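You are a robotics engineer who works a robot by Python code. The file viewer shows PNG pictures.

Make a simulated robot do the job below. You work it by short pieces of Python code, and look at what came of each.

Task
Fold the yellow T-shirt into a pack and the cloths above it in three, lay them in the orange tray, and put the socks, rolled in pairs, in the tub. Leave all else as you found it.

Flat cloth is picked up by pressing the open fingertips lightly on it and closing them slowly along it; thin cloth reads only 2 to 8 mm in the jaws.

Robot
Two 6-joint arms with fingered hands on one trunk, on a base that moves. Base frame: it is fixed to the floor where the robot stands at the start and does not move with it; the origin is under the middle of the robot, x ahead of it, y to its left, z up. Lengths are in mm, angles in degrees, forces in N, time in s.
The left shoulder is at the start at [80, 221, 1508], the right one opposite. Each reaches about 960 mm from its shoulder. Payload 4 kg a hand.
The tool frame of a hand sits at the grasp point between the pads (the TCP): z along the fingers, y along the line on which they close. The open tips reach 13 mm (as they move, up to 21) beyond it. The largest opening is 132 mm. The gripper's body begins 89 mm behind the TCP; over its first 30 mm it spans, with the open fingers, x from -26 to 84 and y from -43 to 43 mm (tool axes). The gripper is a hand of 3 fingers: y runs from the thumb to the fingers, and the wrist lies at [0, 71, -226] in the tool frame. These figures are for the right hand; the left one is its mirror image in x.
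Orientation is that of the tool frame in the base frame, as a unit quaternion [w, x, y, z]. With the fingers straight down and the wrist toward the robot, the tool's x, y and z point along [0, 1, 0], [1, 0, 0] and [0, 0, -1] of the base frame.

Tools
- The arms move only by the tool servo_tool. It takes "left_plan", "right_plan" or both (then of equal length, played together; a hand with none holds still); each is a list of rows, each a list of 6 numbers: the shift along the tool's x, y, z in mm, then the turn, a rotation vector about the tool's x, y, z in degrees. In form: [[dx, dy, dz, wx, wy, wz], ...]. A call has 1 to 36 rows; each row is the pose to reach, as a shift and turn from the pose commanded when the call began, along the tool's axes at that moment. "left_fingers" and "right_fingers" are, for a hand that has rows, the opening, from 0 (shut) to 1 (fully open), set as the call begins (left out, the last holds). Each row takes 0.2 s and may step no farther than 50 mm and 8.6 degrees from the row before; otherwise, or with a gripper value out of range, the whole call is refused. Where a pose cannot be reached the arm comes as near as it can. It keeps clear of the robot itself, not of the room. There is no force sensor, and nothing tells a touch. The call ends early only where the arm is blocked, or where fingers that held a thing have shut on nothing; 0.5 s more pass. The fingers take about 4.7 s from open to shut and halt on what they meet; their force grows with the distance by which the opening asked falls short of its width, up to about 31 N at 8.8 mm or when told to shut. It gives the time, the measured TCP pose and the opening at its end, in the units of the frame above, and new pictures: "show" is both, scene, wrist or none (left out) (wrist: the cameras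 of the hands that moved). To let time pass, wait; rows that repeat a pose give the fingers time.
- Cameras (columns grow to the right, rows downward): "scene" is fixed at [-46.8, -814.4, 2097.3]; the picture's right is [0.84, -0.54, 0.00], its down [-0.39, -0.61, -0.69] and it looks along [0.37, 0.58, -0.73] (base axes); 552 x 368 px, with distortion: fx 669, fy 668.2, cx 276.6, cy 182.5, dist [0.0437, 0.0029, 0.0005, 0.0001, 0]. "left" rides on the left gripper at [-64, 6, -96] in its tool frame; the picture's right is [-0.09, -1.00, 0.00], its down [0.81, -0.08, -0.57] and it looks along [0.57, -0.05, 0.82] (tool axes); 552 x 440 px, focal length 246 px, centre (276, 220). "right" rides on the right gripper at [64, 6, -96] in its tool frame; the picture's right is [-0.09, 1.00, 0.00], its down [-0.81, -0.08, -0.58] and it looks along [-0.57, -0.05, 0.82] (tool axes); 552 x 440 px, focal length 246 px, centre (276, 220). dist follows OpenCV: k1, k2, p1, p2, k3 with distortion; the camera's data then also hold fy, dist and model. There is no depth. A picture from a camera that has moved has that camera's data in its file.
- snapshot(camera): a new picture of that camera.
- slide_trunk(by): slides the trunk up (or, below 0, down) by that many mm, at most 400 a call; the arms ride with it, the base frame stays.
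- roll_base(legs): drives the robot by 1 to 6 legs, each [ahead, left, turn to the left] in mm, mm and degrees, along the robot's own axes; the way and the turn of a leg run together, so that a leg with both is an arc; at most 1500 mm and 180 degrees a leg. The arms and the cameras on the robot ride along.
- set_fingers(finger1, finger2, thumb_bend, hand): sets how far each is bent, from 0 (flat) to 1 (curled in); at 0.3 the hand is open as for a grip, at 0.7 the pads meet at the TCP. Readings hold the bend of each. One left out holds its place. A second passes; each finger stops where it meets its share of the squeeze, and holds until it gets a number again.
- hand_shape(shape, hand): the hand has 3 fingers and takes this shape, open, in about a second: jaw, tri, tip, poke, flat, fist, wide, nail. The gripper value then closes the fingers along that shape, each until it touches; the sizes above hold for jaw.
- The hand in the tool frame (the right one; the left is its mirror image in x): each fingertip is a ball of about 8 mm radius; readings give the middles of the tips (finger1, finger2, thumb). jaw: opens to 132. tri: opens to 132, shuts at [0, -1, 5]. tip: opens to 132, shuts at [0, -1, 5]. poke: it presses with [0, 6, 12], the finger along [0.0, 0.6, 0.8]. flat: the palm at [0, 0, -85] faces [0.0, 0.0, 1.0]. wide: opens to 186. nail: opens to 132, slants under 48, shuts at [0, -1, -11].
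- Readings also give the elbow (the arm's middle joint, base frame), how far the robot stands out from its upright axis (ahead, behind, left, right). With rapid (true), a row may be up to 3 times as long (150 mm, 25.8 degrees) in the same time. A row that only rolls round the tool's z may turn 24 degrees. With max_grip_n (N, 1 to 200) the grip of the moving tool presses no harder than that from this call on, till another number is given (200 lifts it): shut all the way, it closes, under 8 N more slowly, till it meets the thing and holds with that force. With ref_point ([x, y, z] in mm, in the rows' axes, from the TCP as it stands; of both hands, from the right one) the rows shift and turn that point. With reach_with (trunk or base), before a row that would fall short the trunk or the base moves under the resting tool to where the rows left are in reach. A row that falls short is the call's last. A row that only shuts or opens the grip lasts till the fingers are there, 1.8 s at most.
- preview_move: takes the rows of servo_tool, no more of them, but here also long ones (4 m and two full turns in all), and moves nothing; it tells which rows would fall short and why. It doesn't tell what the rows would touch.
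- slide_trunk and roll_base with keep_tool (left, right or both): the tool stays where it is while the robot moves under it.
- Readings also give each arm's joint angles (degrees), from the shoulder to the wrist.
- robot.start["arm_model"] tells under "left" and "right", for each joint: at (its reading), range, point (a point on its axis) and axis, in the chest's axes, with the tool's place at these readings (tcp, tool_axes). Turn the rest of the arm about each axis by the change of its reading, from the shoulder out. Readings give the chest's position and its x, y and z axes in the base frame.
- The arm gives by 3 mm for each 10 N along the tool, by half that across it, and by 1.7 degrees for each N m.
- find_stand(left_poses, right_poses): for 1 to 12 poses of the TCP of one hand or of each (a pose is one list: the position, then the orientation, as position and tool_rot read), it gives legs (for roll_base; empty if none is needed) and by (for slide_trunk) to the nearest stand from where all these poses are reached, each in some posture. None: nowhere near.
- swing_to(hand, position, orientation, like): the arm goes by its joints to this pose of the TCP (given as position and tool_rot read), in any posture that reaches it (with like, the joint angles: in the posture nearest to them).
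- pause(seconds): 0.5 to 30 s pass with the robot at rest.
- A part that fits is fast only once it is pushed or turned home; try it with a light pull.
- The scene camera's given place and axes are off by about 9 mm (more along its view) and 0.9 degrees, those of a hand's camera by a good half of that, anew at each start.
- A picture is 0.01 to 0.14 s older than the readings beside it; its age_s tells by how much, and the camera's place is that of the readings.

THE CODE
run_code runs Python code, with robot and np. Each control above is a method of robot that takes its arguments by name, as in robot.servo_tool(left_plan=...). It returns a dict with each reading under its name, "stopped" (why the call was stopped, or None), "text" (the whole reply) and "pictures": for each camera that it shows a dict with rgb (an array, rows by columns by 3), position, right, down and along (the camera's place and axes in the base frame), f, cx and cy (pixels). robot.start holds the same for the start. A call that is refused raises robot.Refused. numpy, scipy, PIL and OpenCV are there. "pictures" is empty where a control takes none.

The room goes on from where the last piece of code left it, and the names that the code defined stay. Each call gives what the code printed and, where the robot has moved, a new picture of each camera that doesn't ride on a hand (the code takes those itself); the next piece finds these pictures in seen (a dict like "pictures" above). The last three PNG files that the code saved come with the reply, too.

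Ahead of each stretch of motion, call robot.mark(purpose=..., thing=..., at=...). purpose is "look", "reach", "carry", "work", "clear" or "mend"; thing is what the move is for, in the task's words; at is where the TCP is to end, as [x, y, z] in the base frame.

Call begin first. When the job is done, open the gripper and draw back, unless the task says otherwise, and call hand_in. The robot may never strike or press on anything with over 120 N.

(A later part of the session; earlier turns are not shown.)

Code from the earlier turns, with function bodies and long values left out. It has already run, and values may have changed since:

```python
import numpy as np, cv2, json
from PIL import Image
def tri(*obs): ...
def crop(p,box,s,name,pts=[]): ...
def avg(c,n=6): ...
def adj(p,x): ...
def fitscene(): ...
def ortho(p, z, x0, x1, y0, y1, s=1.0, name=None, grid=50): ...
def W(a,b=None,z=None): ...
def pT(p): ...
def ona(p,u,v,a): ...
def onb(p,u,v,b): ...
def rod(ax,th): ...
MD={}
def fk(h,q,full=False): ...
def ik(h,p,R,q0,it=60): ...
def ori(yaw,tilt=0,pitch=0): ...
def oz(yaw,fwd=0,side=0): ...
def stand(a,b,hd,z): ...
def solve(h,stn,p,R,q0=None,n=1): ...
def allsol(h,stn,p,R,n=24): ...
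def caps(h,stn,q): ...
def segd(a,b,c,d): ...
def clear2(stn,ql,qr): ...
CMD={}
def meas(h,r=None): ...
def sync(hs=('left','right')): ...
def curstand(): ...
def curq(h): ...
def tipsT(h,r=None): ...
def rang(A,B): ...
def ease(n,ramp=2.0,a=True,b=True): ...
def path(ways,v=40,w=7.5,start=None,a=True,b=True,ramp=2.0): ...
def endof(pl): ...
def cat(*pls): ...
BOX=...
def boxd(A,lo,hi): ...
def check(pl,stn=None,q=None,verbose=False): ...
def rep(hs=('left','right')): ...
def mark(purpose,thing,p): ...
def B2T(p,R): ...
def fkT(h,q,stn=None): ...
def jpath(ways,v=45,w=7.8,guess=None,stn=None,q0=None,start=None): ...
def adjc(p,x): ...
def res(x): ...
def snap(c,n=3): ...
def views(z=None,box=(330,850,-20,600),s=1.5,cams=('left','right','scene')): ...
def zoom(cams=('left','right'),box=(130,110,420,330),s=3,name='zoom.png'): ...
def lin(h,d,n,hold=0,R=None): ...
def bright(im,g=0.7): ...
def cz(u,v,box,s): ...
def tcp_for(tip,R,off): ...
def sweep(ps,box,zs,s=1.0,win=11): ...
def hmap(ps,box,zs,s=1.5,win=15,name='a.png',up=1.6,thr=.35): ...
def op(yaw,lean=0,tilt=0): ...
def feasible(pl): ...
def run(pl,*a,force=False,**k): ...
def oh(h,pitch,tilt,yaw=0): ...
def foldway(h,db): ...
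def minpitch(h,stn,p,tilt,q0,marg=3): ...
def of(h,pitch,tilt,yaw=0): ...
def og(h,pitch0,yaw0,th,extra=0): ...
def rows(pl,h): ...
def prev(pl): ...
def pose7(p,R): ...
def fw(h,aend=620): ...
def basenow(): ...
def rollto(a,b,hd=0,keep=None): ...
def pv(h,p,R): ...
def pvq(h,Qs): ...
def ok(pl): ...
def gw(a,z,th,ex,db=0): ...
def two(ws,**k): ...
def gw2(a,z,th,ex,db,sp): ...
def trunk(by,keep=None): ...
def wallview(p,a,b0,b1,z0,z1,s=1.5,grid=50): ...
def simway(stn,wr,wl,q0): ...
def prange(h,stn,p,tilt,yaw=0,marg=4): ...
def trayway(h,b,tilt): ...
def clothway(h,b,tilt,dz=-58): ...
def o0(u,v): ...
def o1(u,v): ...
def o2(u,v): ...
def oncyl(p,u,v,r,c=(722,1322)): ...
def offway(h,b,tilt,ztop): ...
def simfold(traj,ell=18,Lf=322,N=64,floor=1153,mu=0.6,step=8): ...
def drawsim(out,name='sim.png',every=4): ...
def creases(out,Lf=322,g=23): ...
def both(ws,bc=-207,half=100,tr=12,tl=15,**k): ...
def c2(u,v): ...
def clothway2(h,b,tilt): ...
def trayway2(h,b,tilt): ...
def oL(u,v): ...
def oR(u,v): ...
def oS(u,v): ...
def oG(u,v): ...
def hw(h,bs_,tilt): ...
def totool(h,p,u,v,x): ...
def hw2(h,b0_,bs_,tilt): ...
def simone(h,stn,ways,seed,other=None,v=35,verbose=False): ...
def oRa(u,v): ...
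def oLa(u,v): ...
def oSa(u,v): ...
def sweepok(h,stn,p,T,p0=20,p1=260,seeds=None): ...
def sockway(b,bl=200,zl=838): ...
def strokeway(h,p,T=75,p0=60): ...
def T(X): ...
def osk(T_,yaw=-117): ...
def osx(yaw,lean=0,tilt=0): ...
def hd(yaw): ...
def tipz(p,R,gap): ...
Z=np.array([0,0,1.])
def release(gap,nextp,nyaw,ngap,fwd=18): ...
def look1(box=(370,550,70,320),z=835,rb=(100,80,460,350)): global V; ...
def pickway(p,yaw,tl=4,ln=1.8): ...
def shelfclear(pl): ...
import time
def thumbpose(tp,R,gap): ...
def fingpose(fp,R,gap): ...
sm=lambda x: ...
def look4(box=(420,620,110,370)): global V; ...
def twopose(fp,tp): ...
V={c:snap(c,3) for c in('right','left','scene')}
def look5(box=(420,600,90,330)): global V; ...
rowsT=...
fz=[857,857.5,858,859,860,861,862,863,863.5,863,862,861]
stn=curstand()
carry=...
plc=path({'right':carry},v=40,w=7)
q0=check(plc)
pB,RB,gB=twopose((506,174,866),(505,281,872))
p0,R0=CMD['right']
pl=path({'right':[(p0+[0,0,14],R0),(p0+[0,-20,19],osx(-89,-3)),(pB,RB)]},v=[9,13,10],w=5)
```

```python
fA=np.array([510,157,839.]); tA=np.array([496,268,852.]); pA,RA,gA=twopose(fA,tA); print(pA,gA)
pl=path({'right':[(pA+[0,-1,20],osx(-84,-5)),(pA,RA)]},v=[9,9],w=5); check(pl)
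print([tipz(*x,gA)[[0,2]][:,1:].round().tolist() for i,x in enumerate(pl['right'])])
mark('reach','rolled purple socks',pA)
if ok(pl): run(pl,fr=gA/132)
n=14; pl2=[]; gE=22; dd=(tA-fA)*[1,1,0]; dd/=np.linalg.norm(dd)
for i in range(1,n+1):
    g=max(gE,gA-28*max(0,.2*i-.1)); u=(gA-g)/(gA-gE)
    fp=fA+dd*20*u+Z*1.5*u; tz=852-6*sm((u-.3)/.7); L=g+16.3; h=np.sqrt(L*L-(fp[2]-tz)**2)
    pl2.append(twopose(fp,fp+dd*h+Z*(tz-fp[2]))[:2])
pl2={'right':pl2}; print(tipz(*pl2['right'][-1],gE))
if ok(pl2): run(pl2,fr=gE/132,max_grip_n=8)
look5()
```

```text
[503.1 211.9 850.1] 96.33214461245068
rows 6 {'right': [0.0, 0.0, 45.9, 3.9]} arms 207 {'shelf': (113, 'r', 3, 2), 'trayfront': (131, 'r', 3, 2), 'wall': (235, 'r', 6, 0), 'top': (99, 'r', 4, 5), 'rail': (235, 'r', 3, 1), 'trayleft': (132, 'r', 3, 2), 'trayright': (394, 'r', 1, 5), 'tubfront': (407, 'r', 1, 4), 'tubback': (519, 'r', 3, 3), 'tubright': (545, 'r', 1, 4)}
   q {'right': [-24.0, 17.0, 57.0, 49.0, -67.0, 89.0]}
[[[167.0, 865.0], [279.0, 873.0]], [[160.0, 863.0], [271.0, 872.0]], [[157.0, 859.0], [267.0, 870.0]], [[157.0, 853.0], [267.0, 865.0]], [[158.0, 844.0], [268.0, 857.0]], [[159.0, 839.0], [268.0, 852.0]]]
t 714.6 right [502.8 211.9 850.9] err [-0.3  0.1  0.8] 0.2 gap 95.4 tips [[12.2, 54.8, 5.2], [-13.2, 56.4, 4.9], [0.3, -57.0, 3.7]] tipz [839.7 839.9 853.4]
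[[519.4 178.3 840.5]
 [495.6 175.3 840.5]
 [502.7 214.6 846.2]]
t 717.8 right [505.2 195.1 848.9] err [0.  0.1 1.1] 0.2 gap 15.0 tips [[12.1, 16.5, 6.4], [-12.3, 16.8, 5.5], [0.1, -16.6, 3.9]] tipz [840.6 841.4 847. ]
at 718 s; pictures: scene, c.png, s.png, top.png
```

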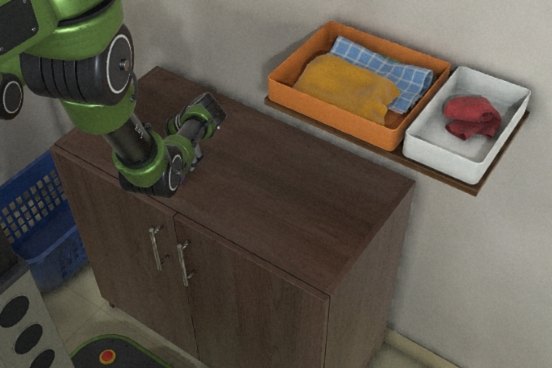

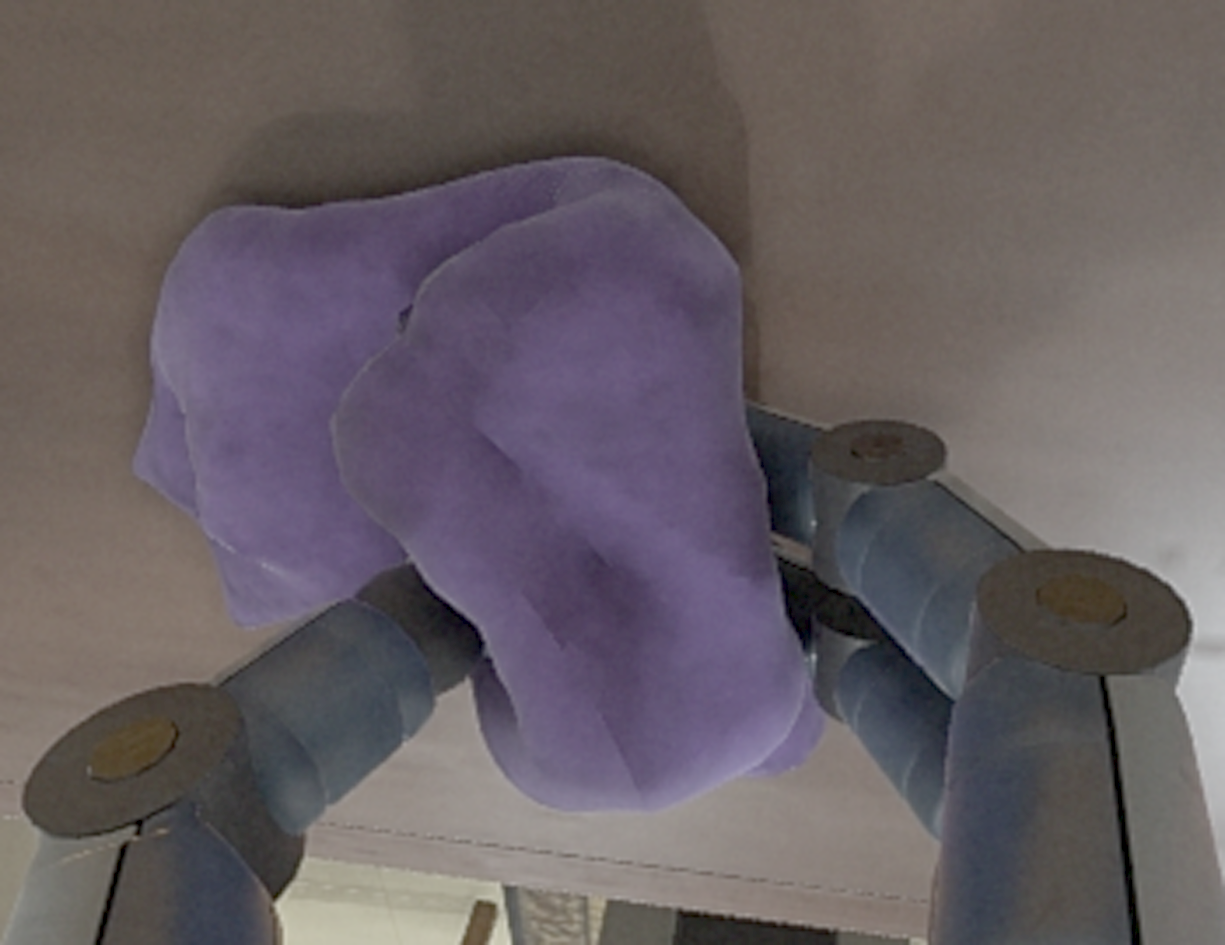

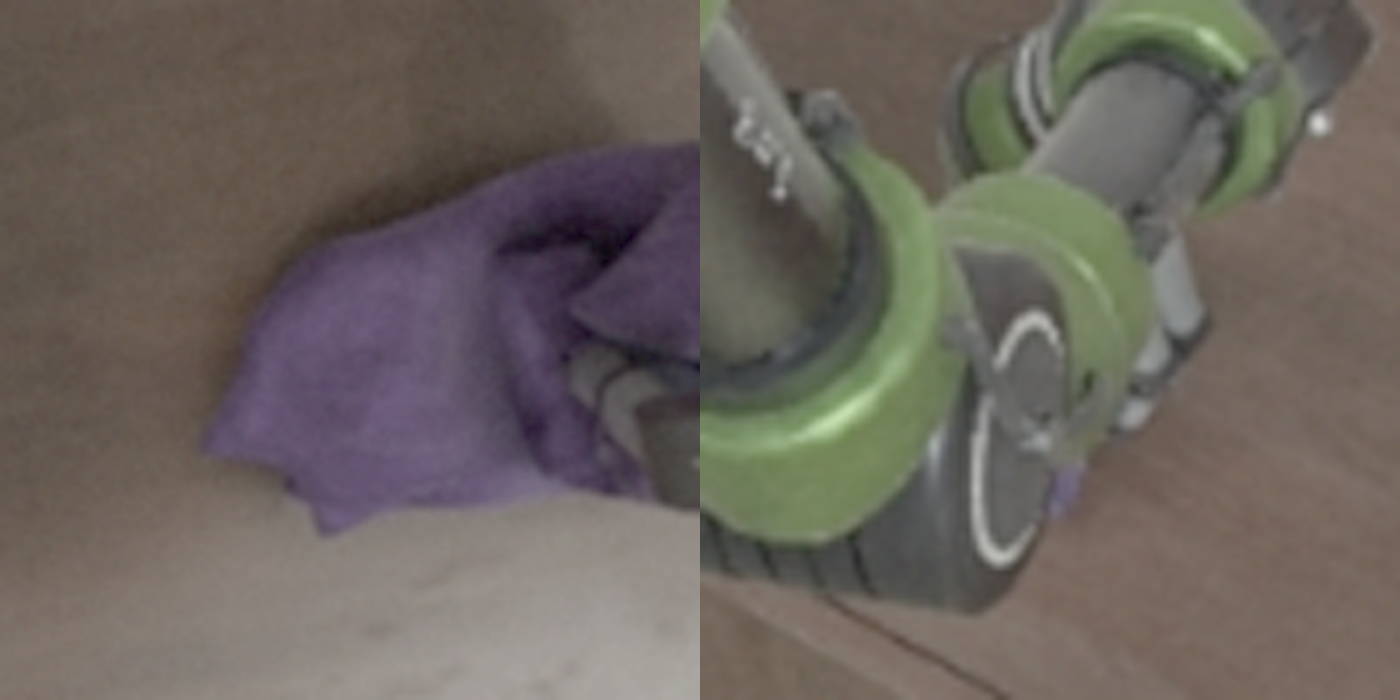

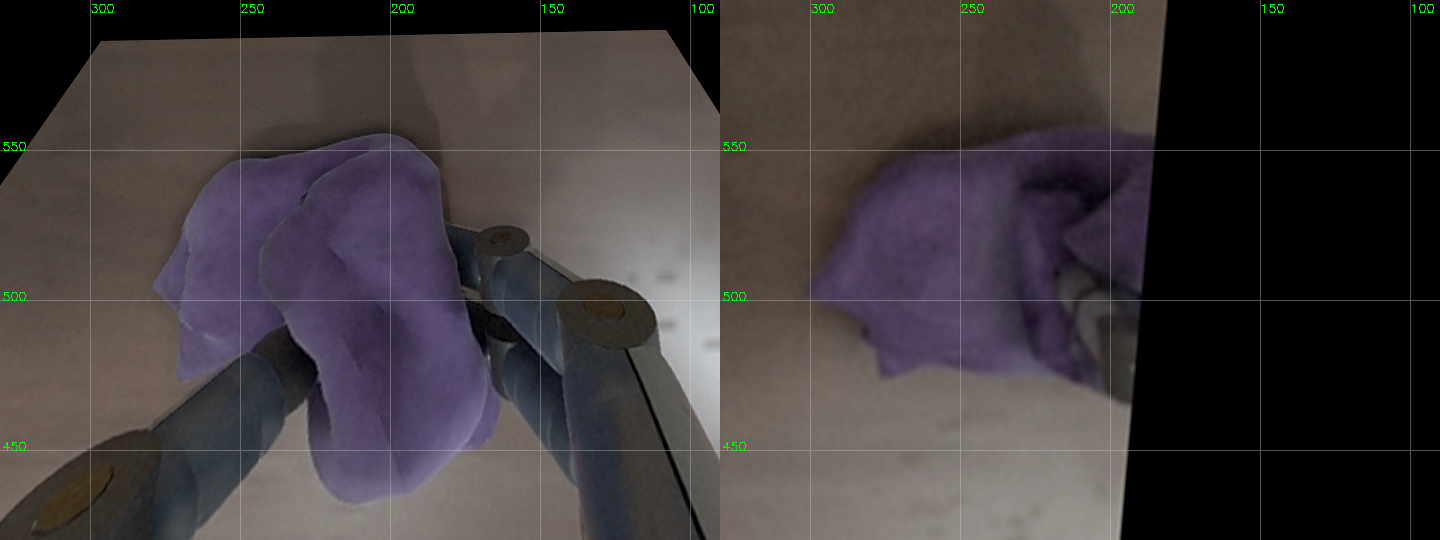

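```python
p0,R0=CMD['right']
carry=[(p0+[0,4,45],osx(-85,-4)),((500,150,1070),oz(-100,8)),((522,60,1262),oz(-120,24)),((560,-60,1338),oz(-138,32)),((612,-225,1345),oz(-156,28)),((660,-395,1322),oz(-172,16)),((676,-452,1292),osx(-179,-4))]
plc=path({'right':carry},v=[14,38,42,42,42,40,22],w=7); q0=check(plc); print(ok(plc))
print([np.round(x[0]).tolist() for x in plc['right']])
```

```text
rows 30 {'right': [0.0, 0.0, 4.8, 9.5]} arms 222 {'shelf': (93, 'r', 3, 5), 'trayfront': (95, 'r', 5, 14), 'wall': (113, 'r', 4, 29), 'top': (100, 'r', 4, 0), 'rail': (133, 'r', 5, 16), 'trayleft': (97, 'r', 5, 14), 'trayright': (86, 'r', 5, 29), 'tubfront': (115, 'r', 5, 29), 'tubback': (135, 'r', 5, 29), 'tubright': (90, 'r', 5, 29)}
   q {'right': [37.0, 54.0, 70.0, 26.0, -87.0, 149.0]}
True
[[505.0, 196.0, 850.0], [505.0, 198.0, 859.0], [505.0, 199.0, 875.0], [505.0, 199.0, 893.0], [505.0, 196.0, 919.0], [503.0, 187.0, 954.0], [502.0, 175.0, 994.0], [500.0, 162.0, 1036.0], [500.0, 148.0, 1074.0], [501.0, 135.0, 1113.0], [505.0, 119.0, 1154.0], [510.0, 102.0, 1194.0], [516.0, 82.0, 1231.0], [522.0, 60.0, 1262.0], [530.0, 32.0, 1290.0], [541.0, -2.0, 1316.0], [553.0, -39.0, 1334.0], [565.0, -77.0, 1339.0], [578.0, -116.0, 1342.0], [591.0, -156.0, 1344.0], [603.0, -197.0, 1345.0], [615.0, -236.0, 1345.0], [627.0, -277.0, 1342.0], [639.0, -319.0, 1337.0], [650.0, -358.0, 1331.0], [658.0, -389.0, 1324.0], [665.0, -413.0, 1316.0], [671.0, -433.0, 1306.0], [675.0, -447.0, 1297.0], [676.0, -452.0, 1292.0]]
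at 718 s; pictures: scene
```

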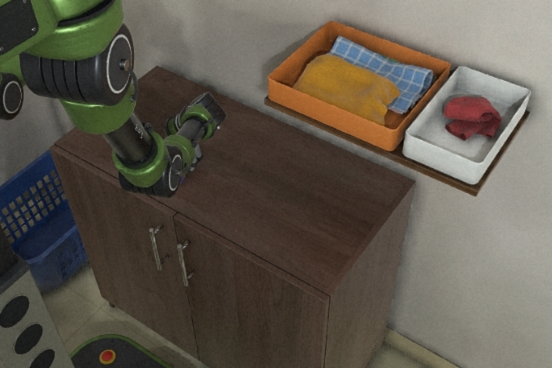

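```python
mark('carry','rolled purple socks',(610,-452,1187))
run(plc)
time.sleep(1.0)
def look6():
    global V
    V={c:snap(c,2) for c in('right','scene')}
    Image.fromarray(bright(V['right']['rgb'],.65)).resize((1104,880),Image.LANCZOS).save('c.png')
    Image.fromarray(bright(crop(V['scene'],(390,40,550,200),6,'s.png'),.8)).save('s.png')
look6()
```

```text
t 725.0 right [ 676.5 -452.  1292.1] err [0.5 0.  0.1] 0.3 gap 14.1 tips [[12.1, 15.2, 5.0], [-12.1, 15.9, 5.3], [0.1, -16.6, 3.9]] tipz [1286.  1285.6 1289.4]
at 725 s; pictures: scene, c.png, s.png
```

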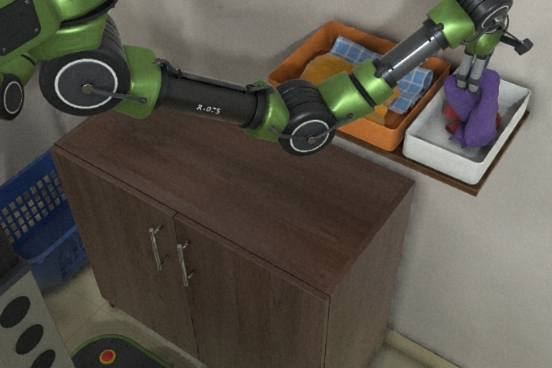

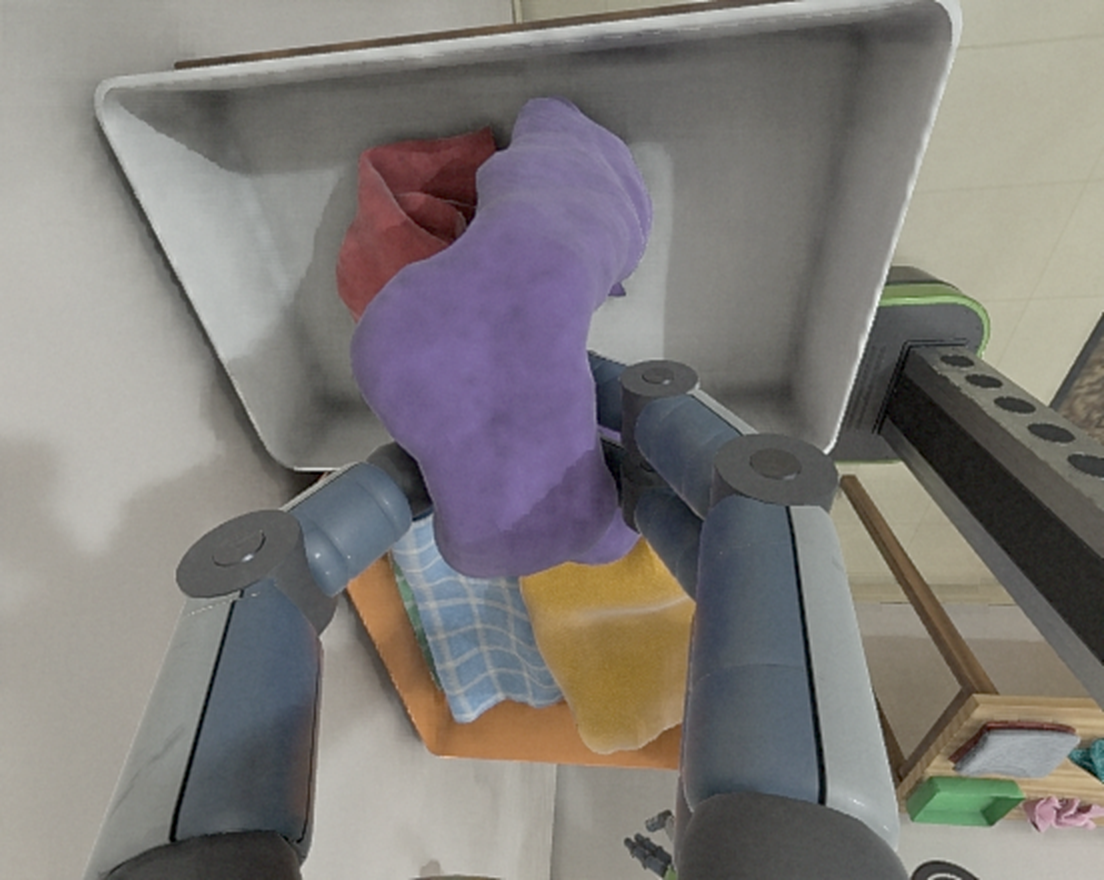

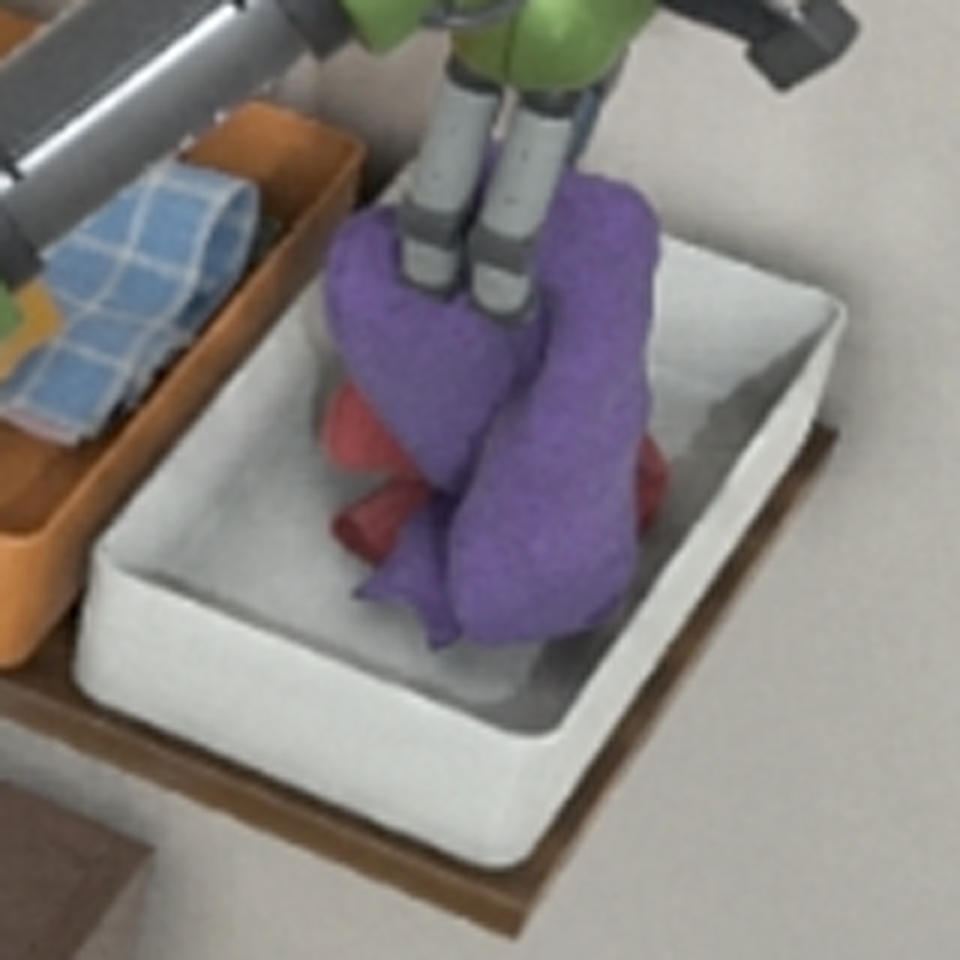

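```python
V={c:snap(c,3) for c in('right','scene')}
for s_ in [(449.7,139.2),(463.3,148),(470,146),(493,140),(495,133),(466,133)]:
    for r_ in [(311,146),(272,49),(325,105),(258,60)]:
        X,e=tri((V['scene'],*s_),(V['right'],*r_))
        if e[0]<7: print(s_,r_,X,e)
A_=crop(V['right'],(150,30,370,230),4.5,'c.png'); B_=crop(V['scene'],(430,60,520,160),9,'s.png')
Image.fromarray(bright(np.hstack([A_,B_]),.7)).save('c.png')
```

```text
(449.7, 139.2) (311, 146) [ 647.7 -442.5 1158.6] [0.7, 0.7]
(463.3, 148) (325, 105) [ 636.1 -477.3 1160.9] [0.1, 0.1]
(470, 146) (325, 105) [ 637.5 -484.1 1172.1] [4.5, 4.5]
(493, 140) (272, 49) [ 676.9 -519.8 1173.2] [0.1, 0.1]
(493, 140) (258, 60) [ 690.1 -515.3 1161.2] [1.7, 1.7]
(495, 133) (272, 49) [ 675.  -519.9 1193.6] [0.2, 0.2]
(495, 133) (258, 60) [ 687.  -515.8 1183. ] [1.5, 1.5]
(466, 133) (325, 105) [ 638.9 -479.1 1197.3] [5.1, 5.1]
at 725 s; pictures: s.png, c.png
```

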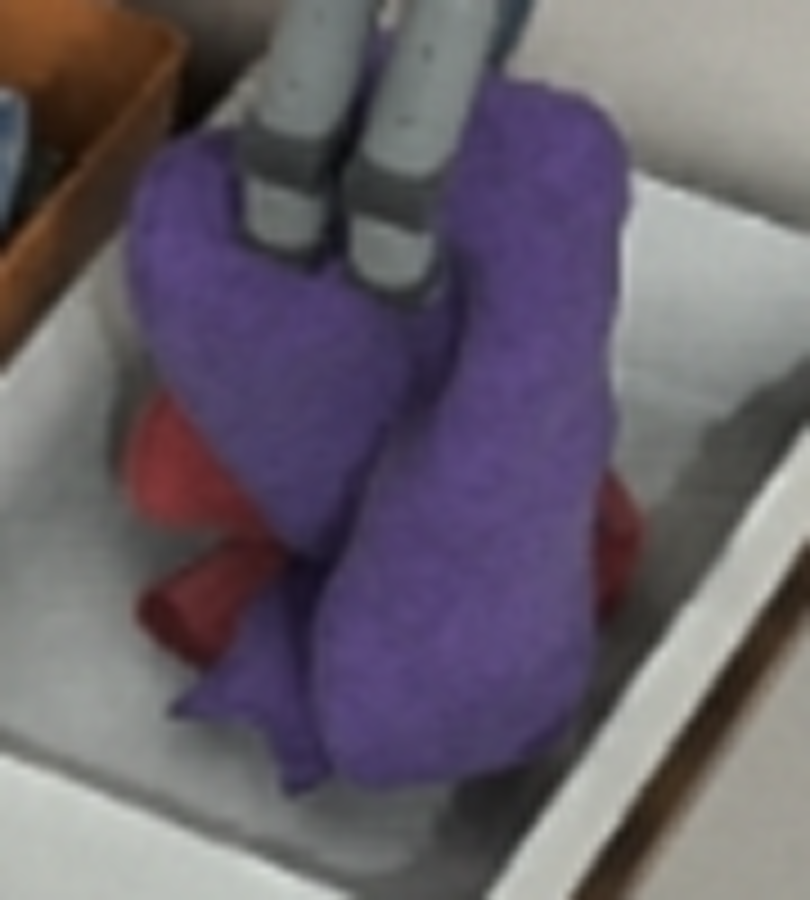

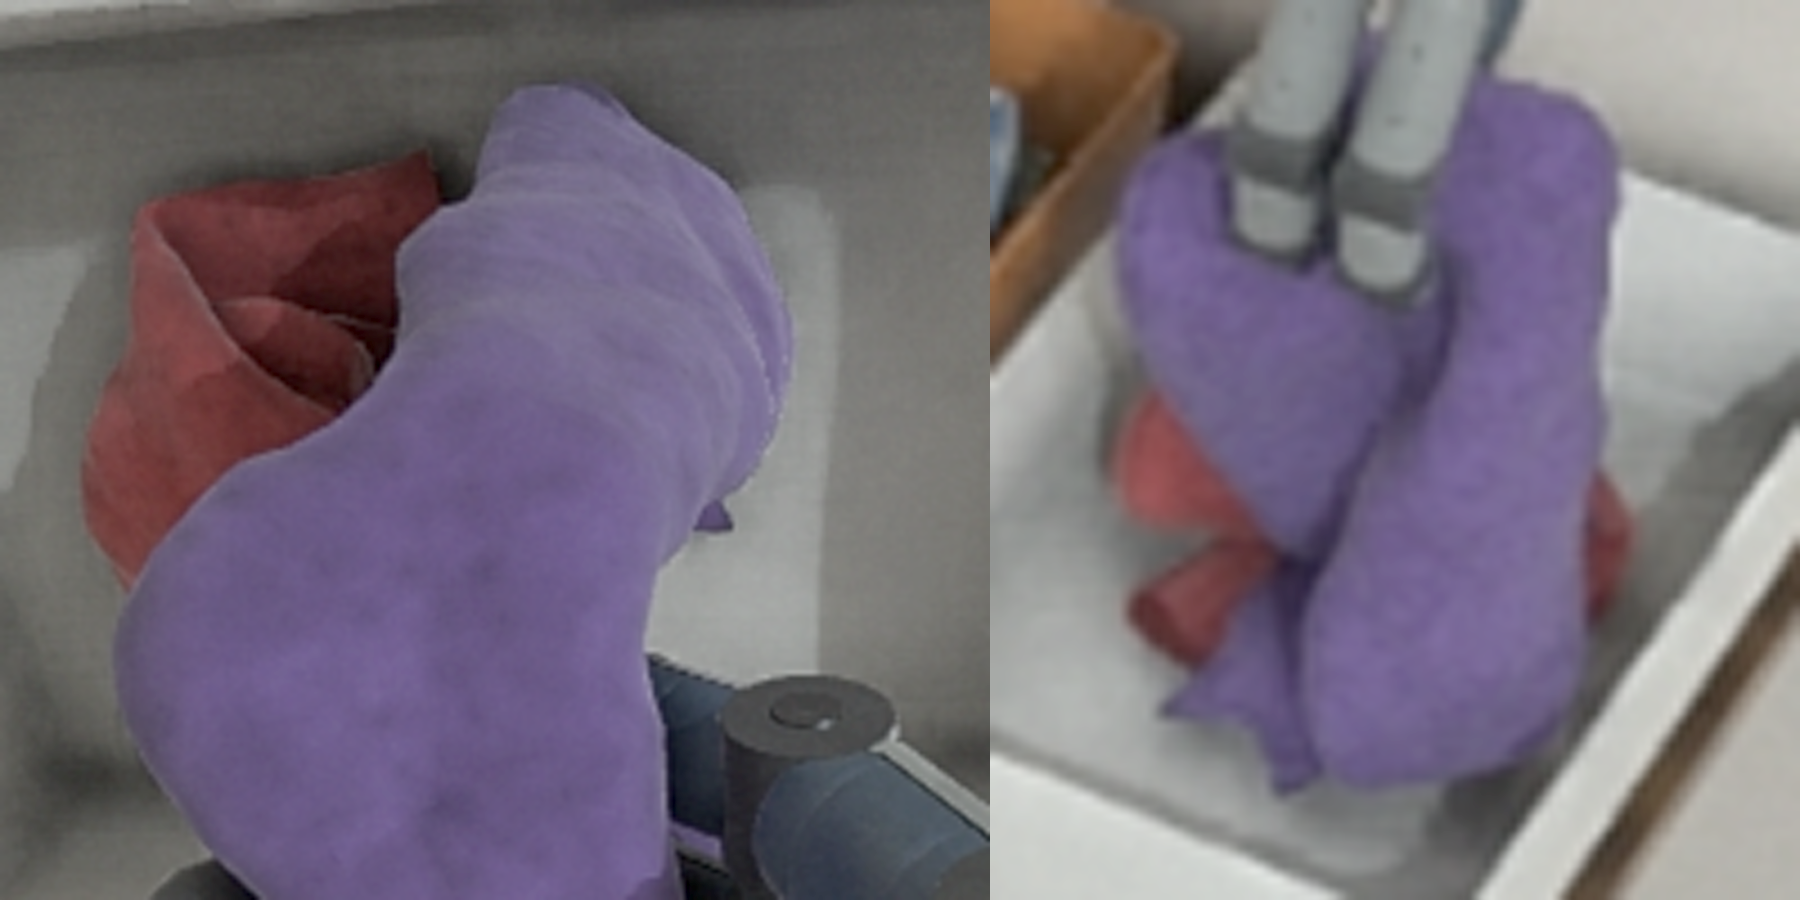

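```python
wy=[((694,-449,1326),osx(-179,-12)),((738,-445,1334),osx(-179,-20)),((732,-444,1316),osx(-179,-18)),((682,-444,1290),osx(-179,-9)),((638,-445,1255),osx(-179,0)),((614,-446,1218),osx(-179,7))]
pl=path({'right':wy},v=[18,18,9,18,18,14],w=6); check(pl)
mark('carry','rolled purple socks',(608,-446,1187))
if ok(pl): run(pl)
look6()
```

```text
rows 18 {'right': [0.0, 0.0, 21.6, 4.5]} arms 322 {'shelf': (50, 'r', 5, 17), 'trayfront': (30, 'r', 5, 17), 'wall': (59, 'r', 5, 5), 'top': (429, 'r', 1, 17), 'rail': (369, 'r', 1, 7), 'trayleft': (253, 'r', 1, 17), 'trayright': (33, 'r', 5, 17), 'tubfront': (24, 'r', 5, 17), 'tubback': (114, 'r', 5, 7), 'tubright': (51, 'r', 5, 17)}
   q {'right': [38.0, 46.0, 75.0, 20.0, -93.0, 147.0]}
t 729.0 right [ 614.4 -446.  1218.3] err [0.4 0.  0.3] 0.3 gap 14.1 tips [[12.1, 15.2, 5.0], [-12.1, 15.9, 5.3], [0.1, -16.6, 3.9]] tipz [1215.1 1215.  1212.4]
at 729 s; pictures: scene, c.png, s.png
```

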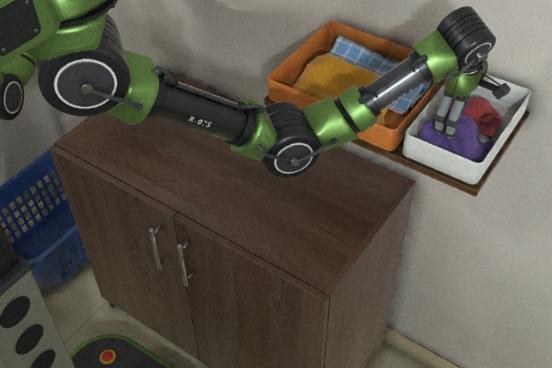

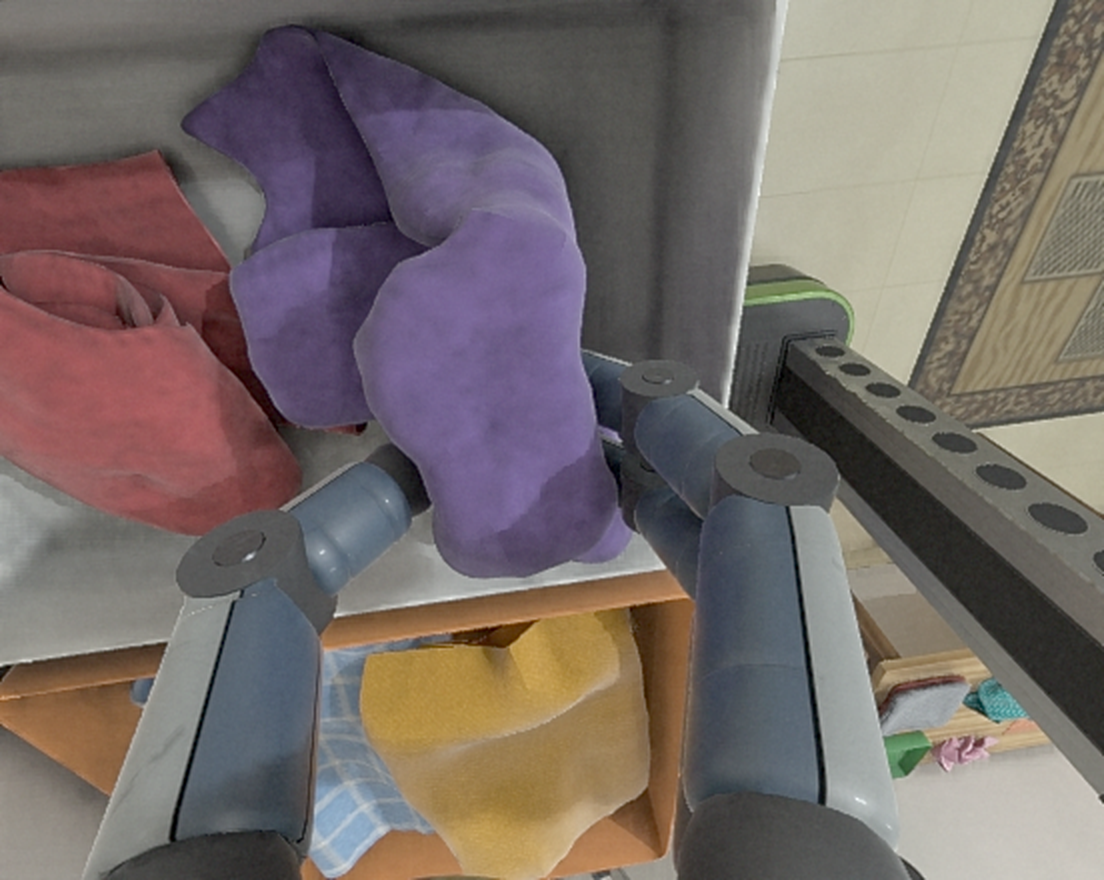

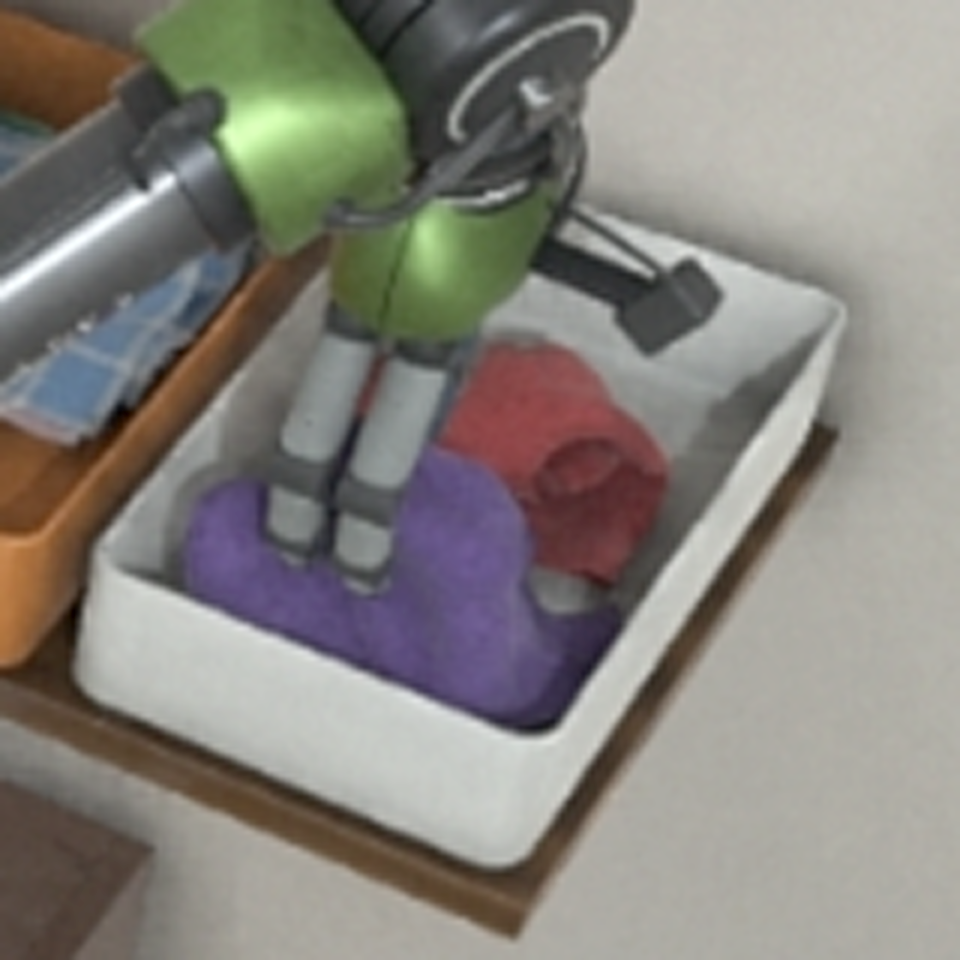

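```python
V={c:snap(c,3) for c in('right','scene')}
Image.fromarray(bright(np.hstack([ortho(V['right'],1160,550,790,-560,-370,4),ortho(V['scene'],1160,550,790,-560,-370,4)]),.7)).save('top.png')
Image.fromarray(bright(crop(V['right'],(60,0,330,240),4.5,'c.png'),.55)).save('c.png'); print(V['right']['position'])
```

```text
[ 614.4 -515.2 1319.2]
at 729 s; pictures: top.png, c.png
```

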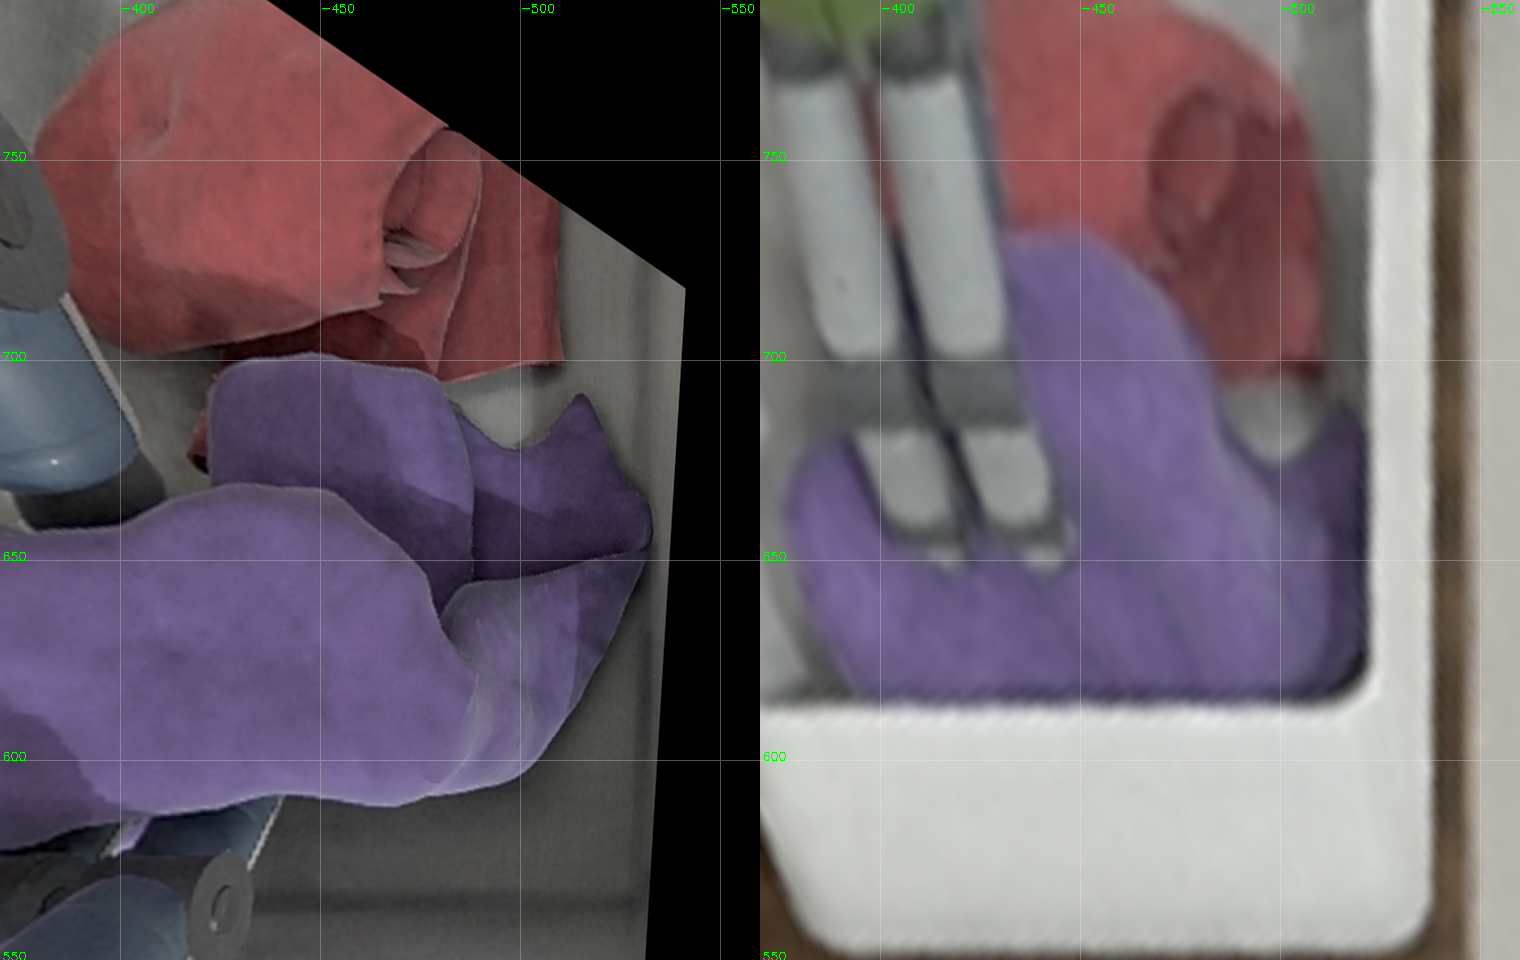

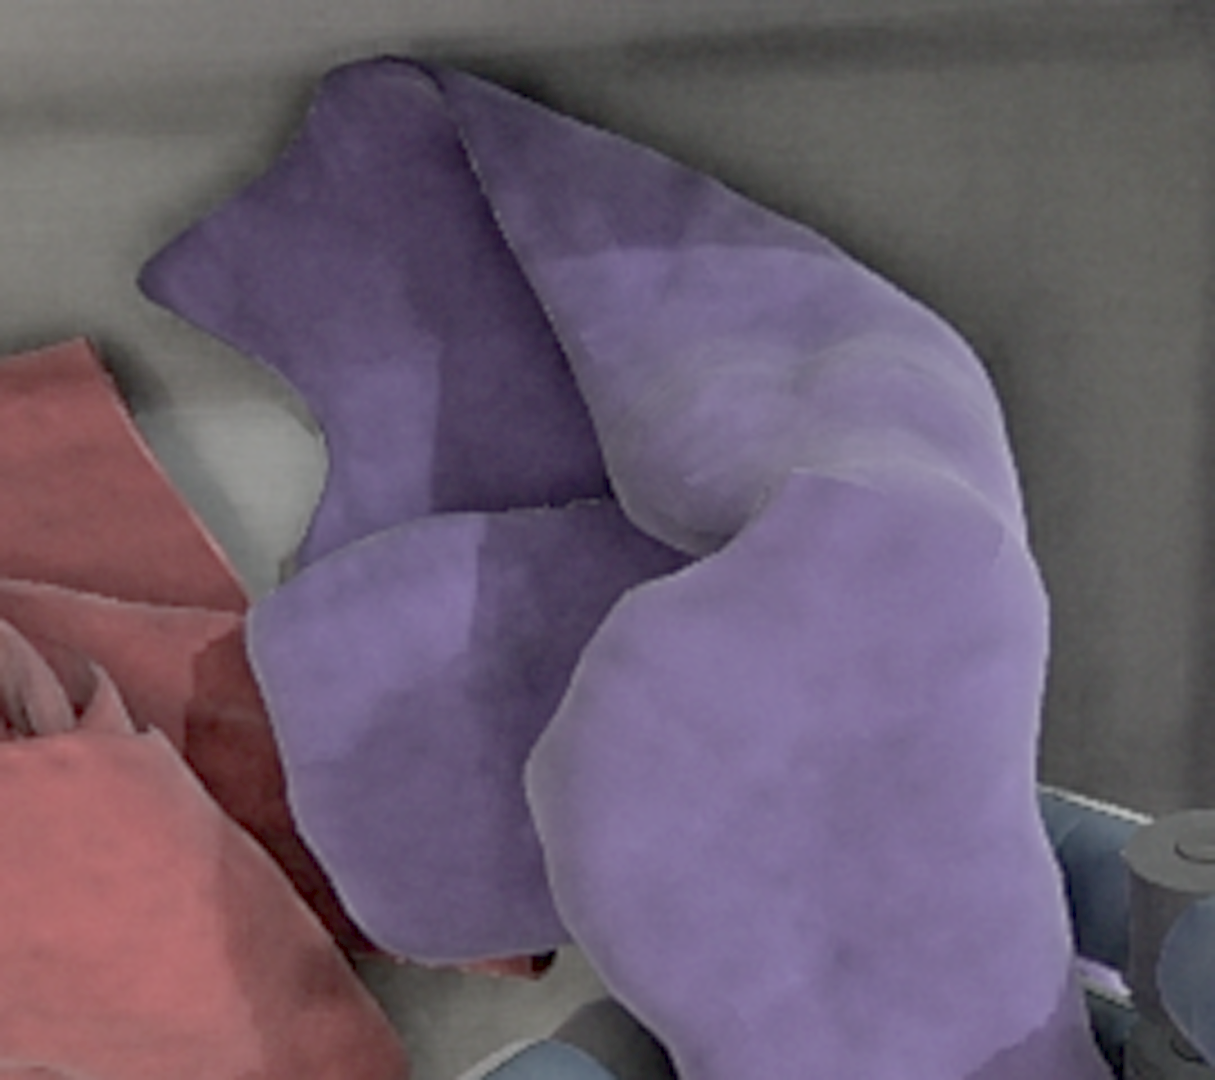

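```python
wy=[((609,-449,1203),osx(-183,14)),((613,-452,1190),osx(-188,22))]
pl=path({'right':wy},v=8,w=5); check(pl)
mark('carry','rolled purple socks',wy[-1][0])
if ok(pl): run(pl)
def look7():
    global V
    V={c:snap(c,3) for c in('right','scene')}
    Image.fromarray(bright(np.hstack([ortho(V['right'],1168,550,810,-560,-370,3.5),ortho(V['scene'],1168,550,810,-560,-370,3.5)]),.7)).save('top.png')
    Image.fromarray(bright(V['right']['rgb'],.6)).resize((1242,990),Image.LANCZOS).save('c.png'); print(V['right']['position'])
look7()
```

```text
rows 6 {'right': [0.0, 0.0, 17.8, 5.8]} arms 322 {'shelf': (21, 'r', 5, 5), 'trayfront': (23, 'r', 5, 2), 'wall': (125, 'r', 4, 5), 'top': (430, 'r', 1, 0), 'rail': (356, 'r', 1, 5), 'trayleft': (248, 'r', 1, 3), 'trayright': (32, 'r', 5, 1), 'tubfront': (17, 'r', 5, 2), 'tubback': (134, 'r', 4, 5), 'tubright': (40, 'r', 5, 5)}
   q {'right': [35.0, 54.0, 54.0, 8.0, -92.0, 154.0]}
t 731.0 right [ 613.3 -451.6 1190.5] err [0.3 0.4 0.5] 0.1 gap 14.1 tips [[12.1, 15.2, 5.0], [-12.1, 15.9, 5.3], [0.1, -16.6, 3.9]] tipz [1191.5 1191.6 1180.7]
[ 628.4 -523.2 1288.5]
at 732 s; pictures: scene, top.png, c.png
```

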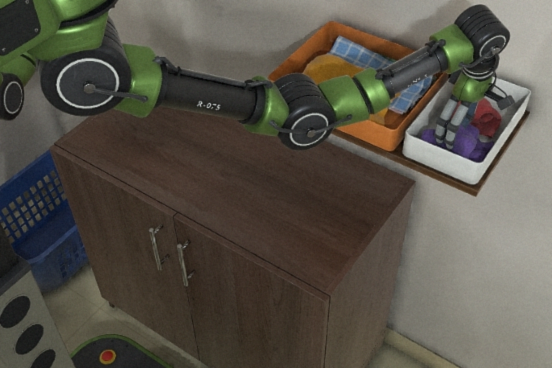

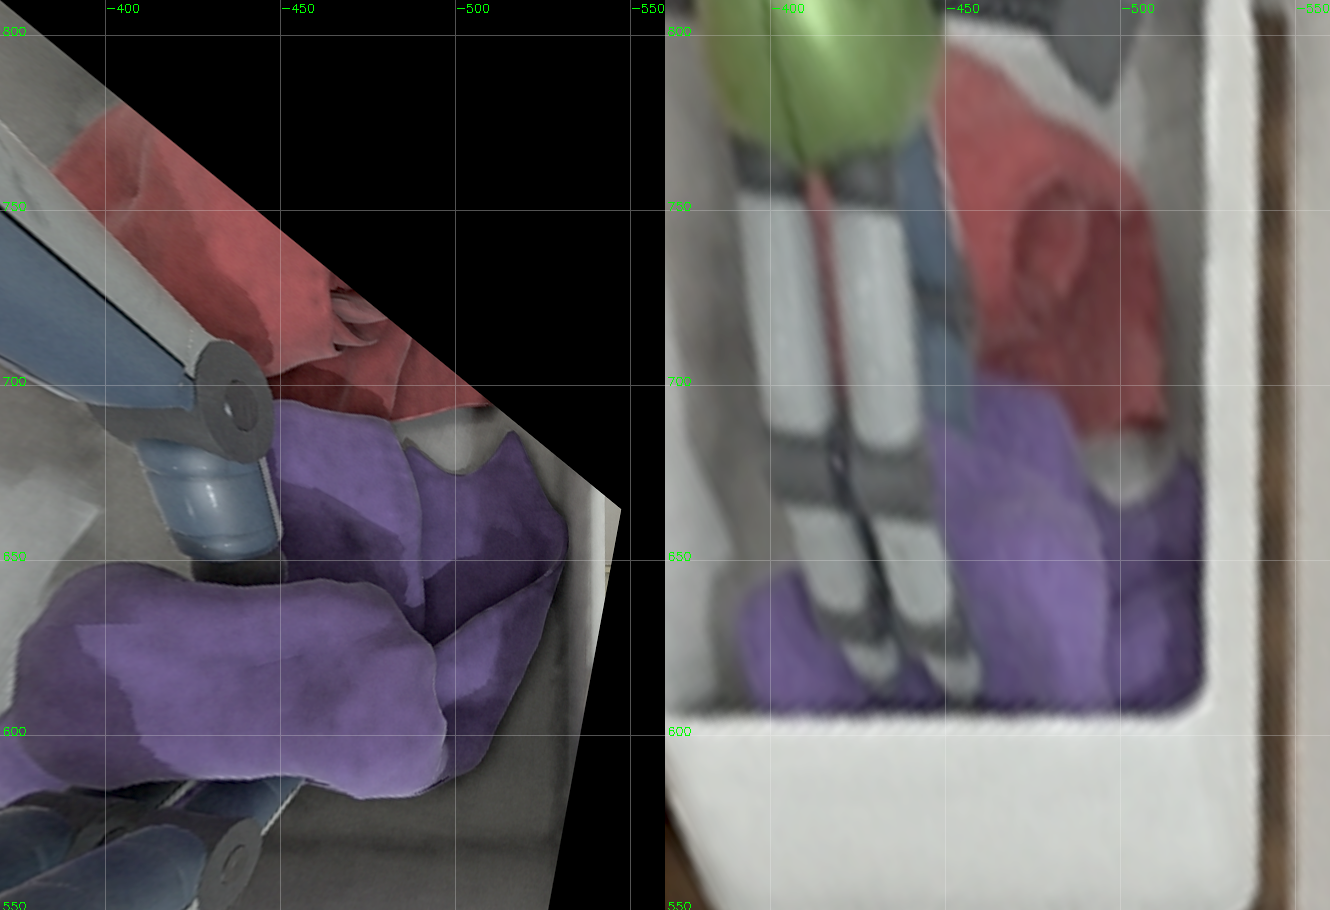

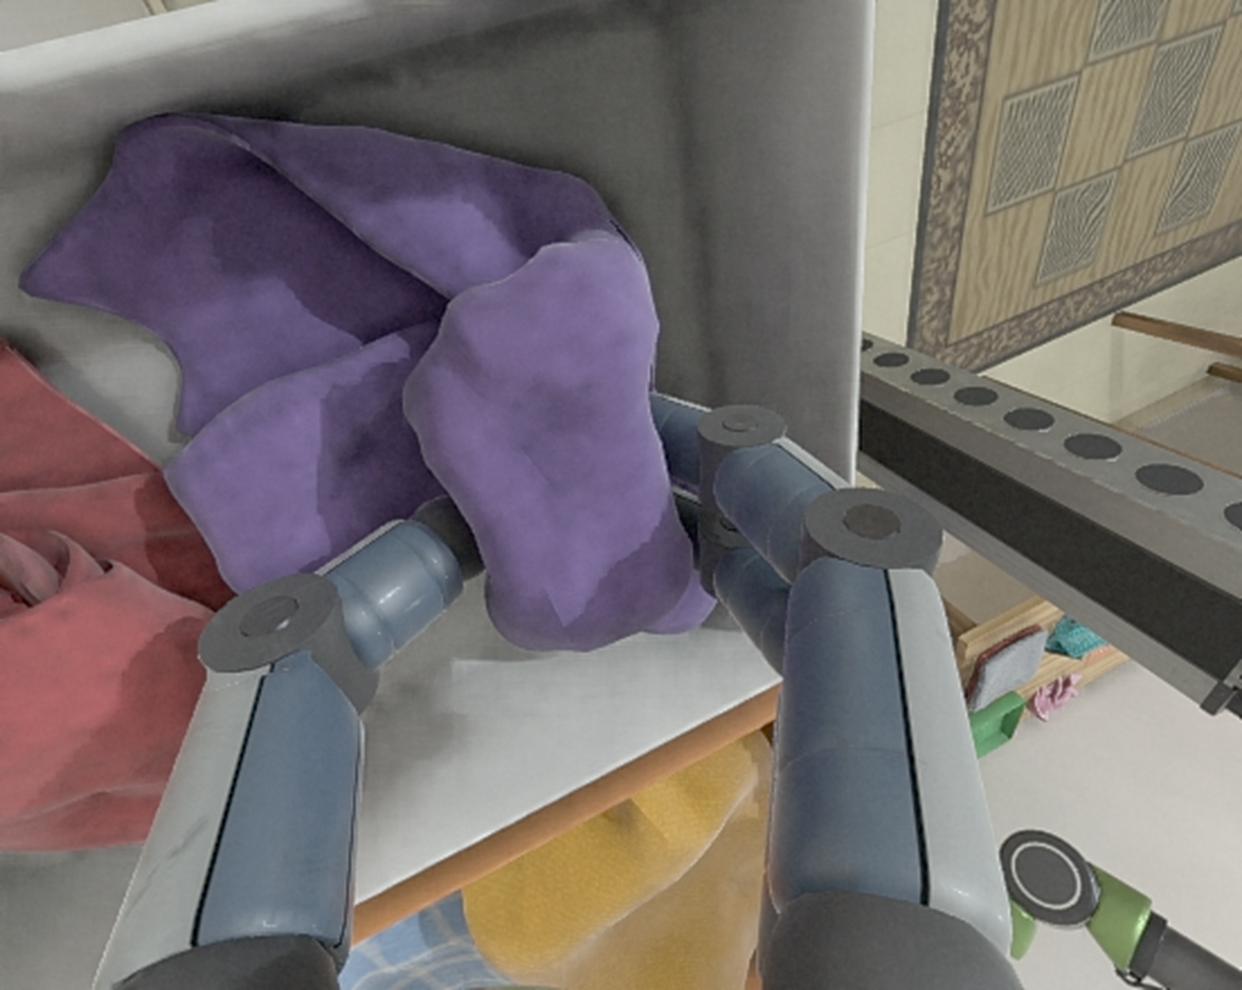

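```python
p0,R0=CMD['right']; f0=p0+R0@np.array([0,15.5,5.]); print(f0)
adv=[0,1,3,6,10,15,21,28,35,42,48,53,56,57]; fz=[1191.5,1192,1193,1194,1195,1196,1196,1196,1196,1196,1195,1194,1193,1193]; tz=[1181,1182.5,1184,1186,1189,1194,1200,1206,1210,1212,1213,1213,1213,1213]
pl=[]
for i,(s_,z1,z2) in enumerate(zip(adv,fz,tz),1):
    g=min(52,14.1+28*max(0,.2*i-.1)); L=g+16.3; h=np.sqrt(L*L-(z1-z2)**2)
    fp=f0+s_*hd(-17); fp[2]=z1
    pl.append(twopose(fp,fp+h*hd(-8-4*sm(i/10))+Z*(z2-z1))[:2])
pl={'right':pl}; check(pl); print([round(rang(a[1],b[1]),1) for a,b in zip([CMD['right']]+pl['right'],pl['right'])])
mark('work','rolled purple socks',pl['right'][-1][0])
if ok(pl): run(pl,fr=52/132,max_grip_n=20)
look7()
```

```text
[ 596.9 -449.7 1191.2]
rows 14 {'right': [0.0, 0.0, 16.1, 5.2]} arms 322 {'shelf': (21, 'r', 5, 0), 'trayfront': (29, 'r', 5, 0), 'wall': (114, 'r', 5, 13), 'top': (405, 'r', 1, 12), 'rail': (359, 'r', 1, 0), 'trayleft': (248, 'r', 1, 1), 'trayright': (35, 'r', 5, 0), 'tubfront': (23, 'r', 5, 0), 'tubback': (101, 'r', 5, 13), 'tubright': (23, 'r', 5, 12)}
   q {'right': [39.0, 41.0, 76.0, 24.0, -66.0, 154.0]}
[np.float64(2.1), np.float64(4.5), np.float64(2.7), np.float64(2.7), np.float64(3.2), np.float64(4.4), np.float64(5.4), np.float64(5.0), np.float64(3.4), np.float64(1.7), np.float64(1.7), np.float64(0.9), np.float64(0.9), np.float64(0.0)]
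t 734.7 right [ 682.  -472.5 1207.7] err [0.  0.4 0.3] 0.3 gap 51.5 tips [[11.9, 34.3, 5.2], [-11.9, 34.0, 5.3], [0.1, -35.5, 3.5]] tipz [1193.1 1193.2 1214.2]
[ 628.  -531.3 1299.7]
at 735 s; pictures: scene, top.png, c.png
```

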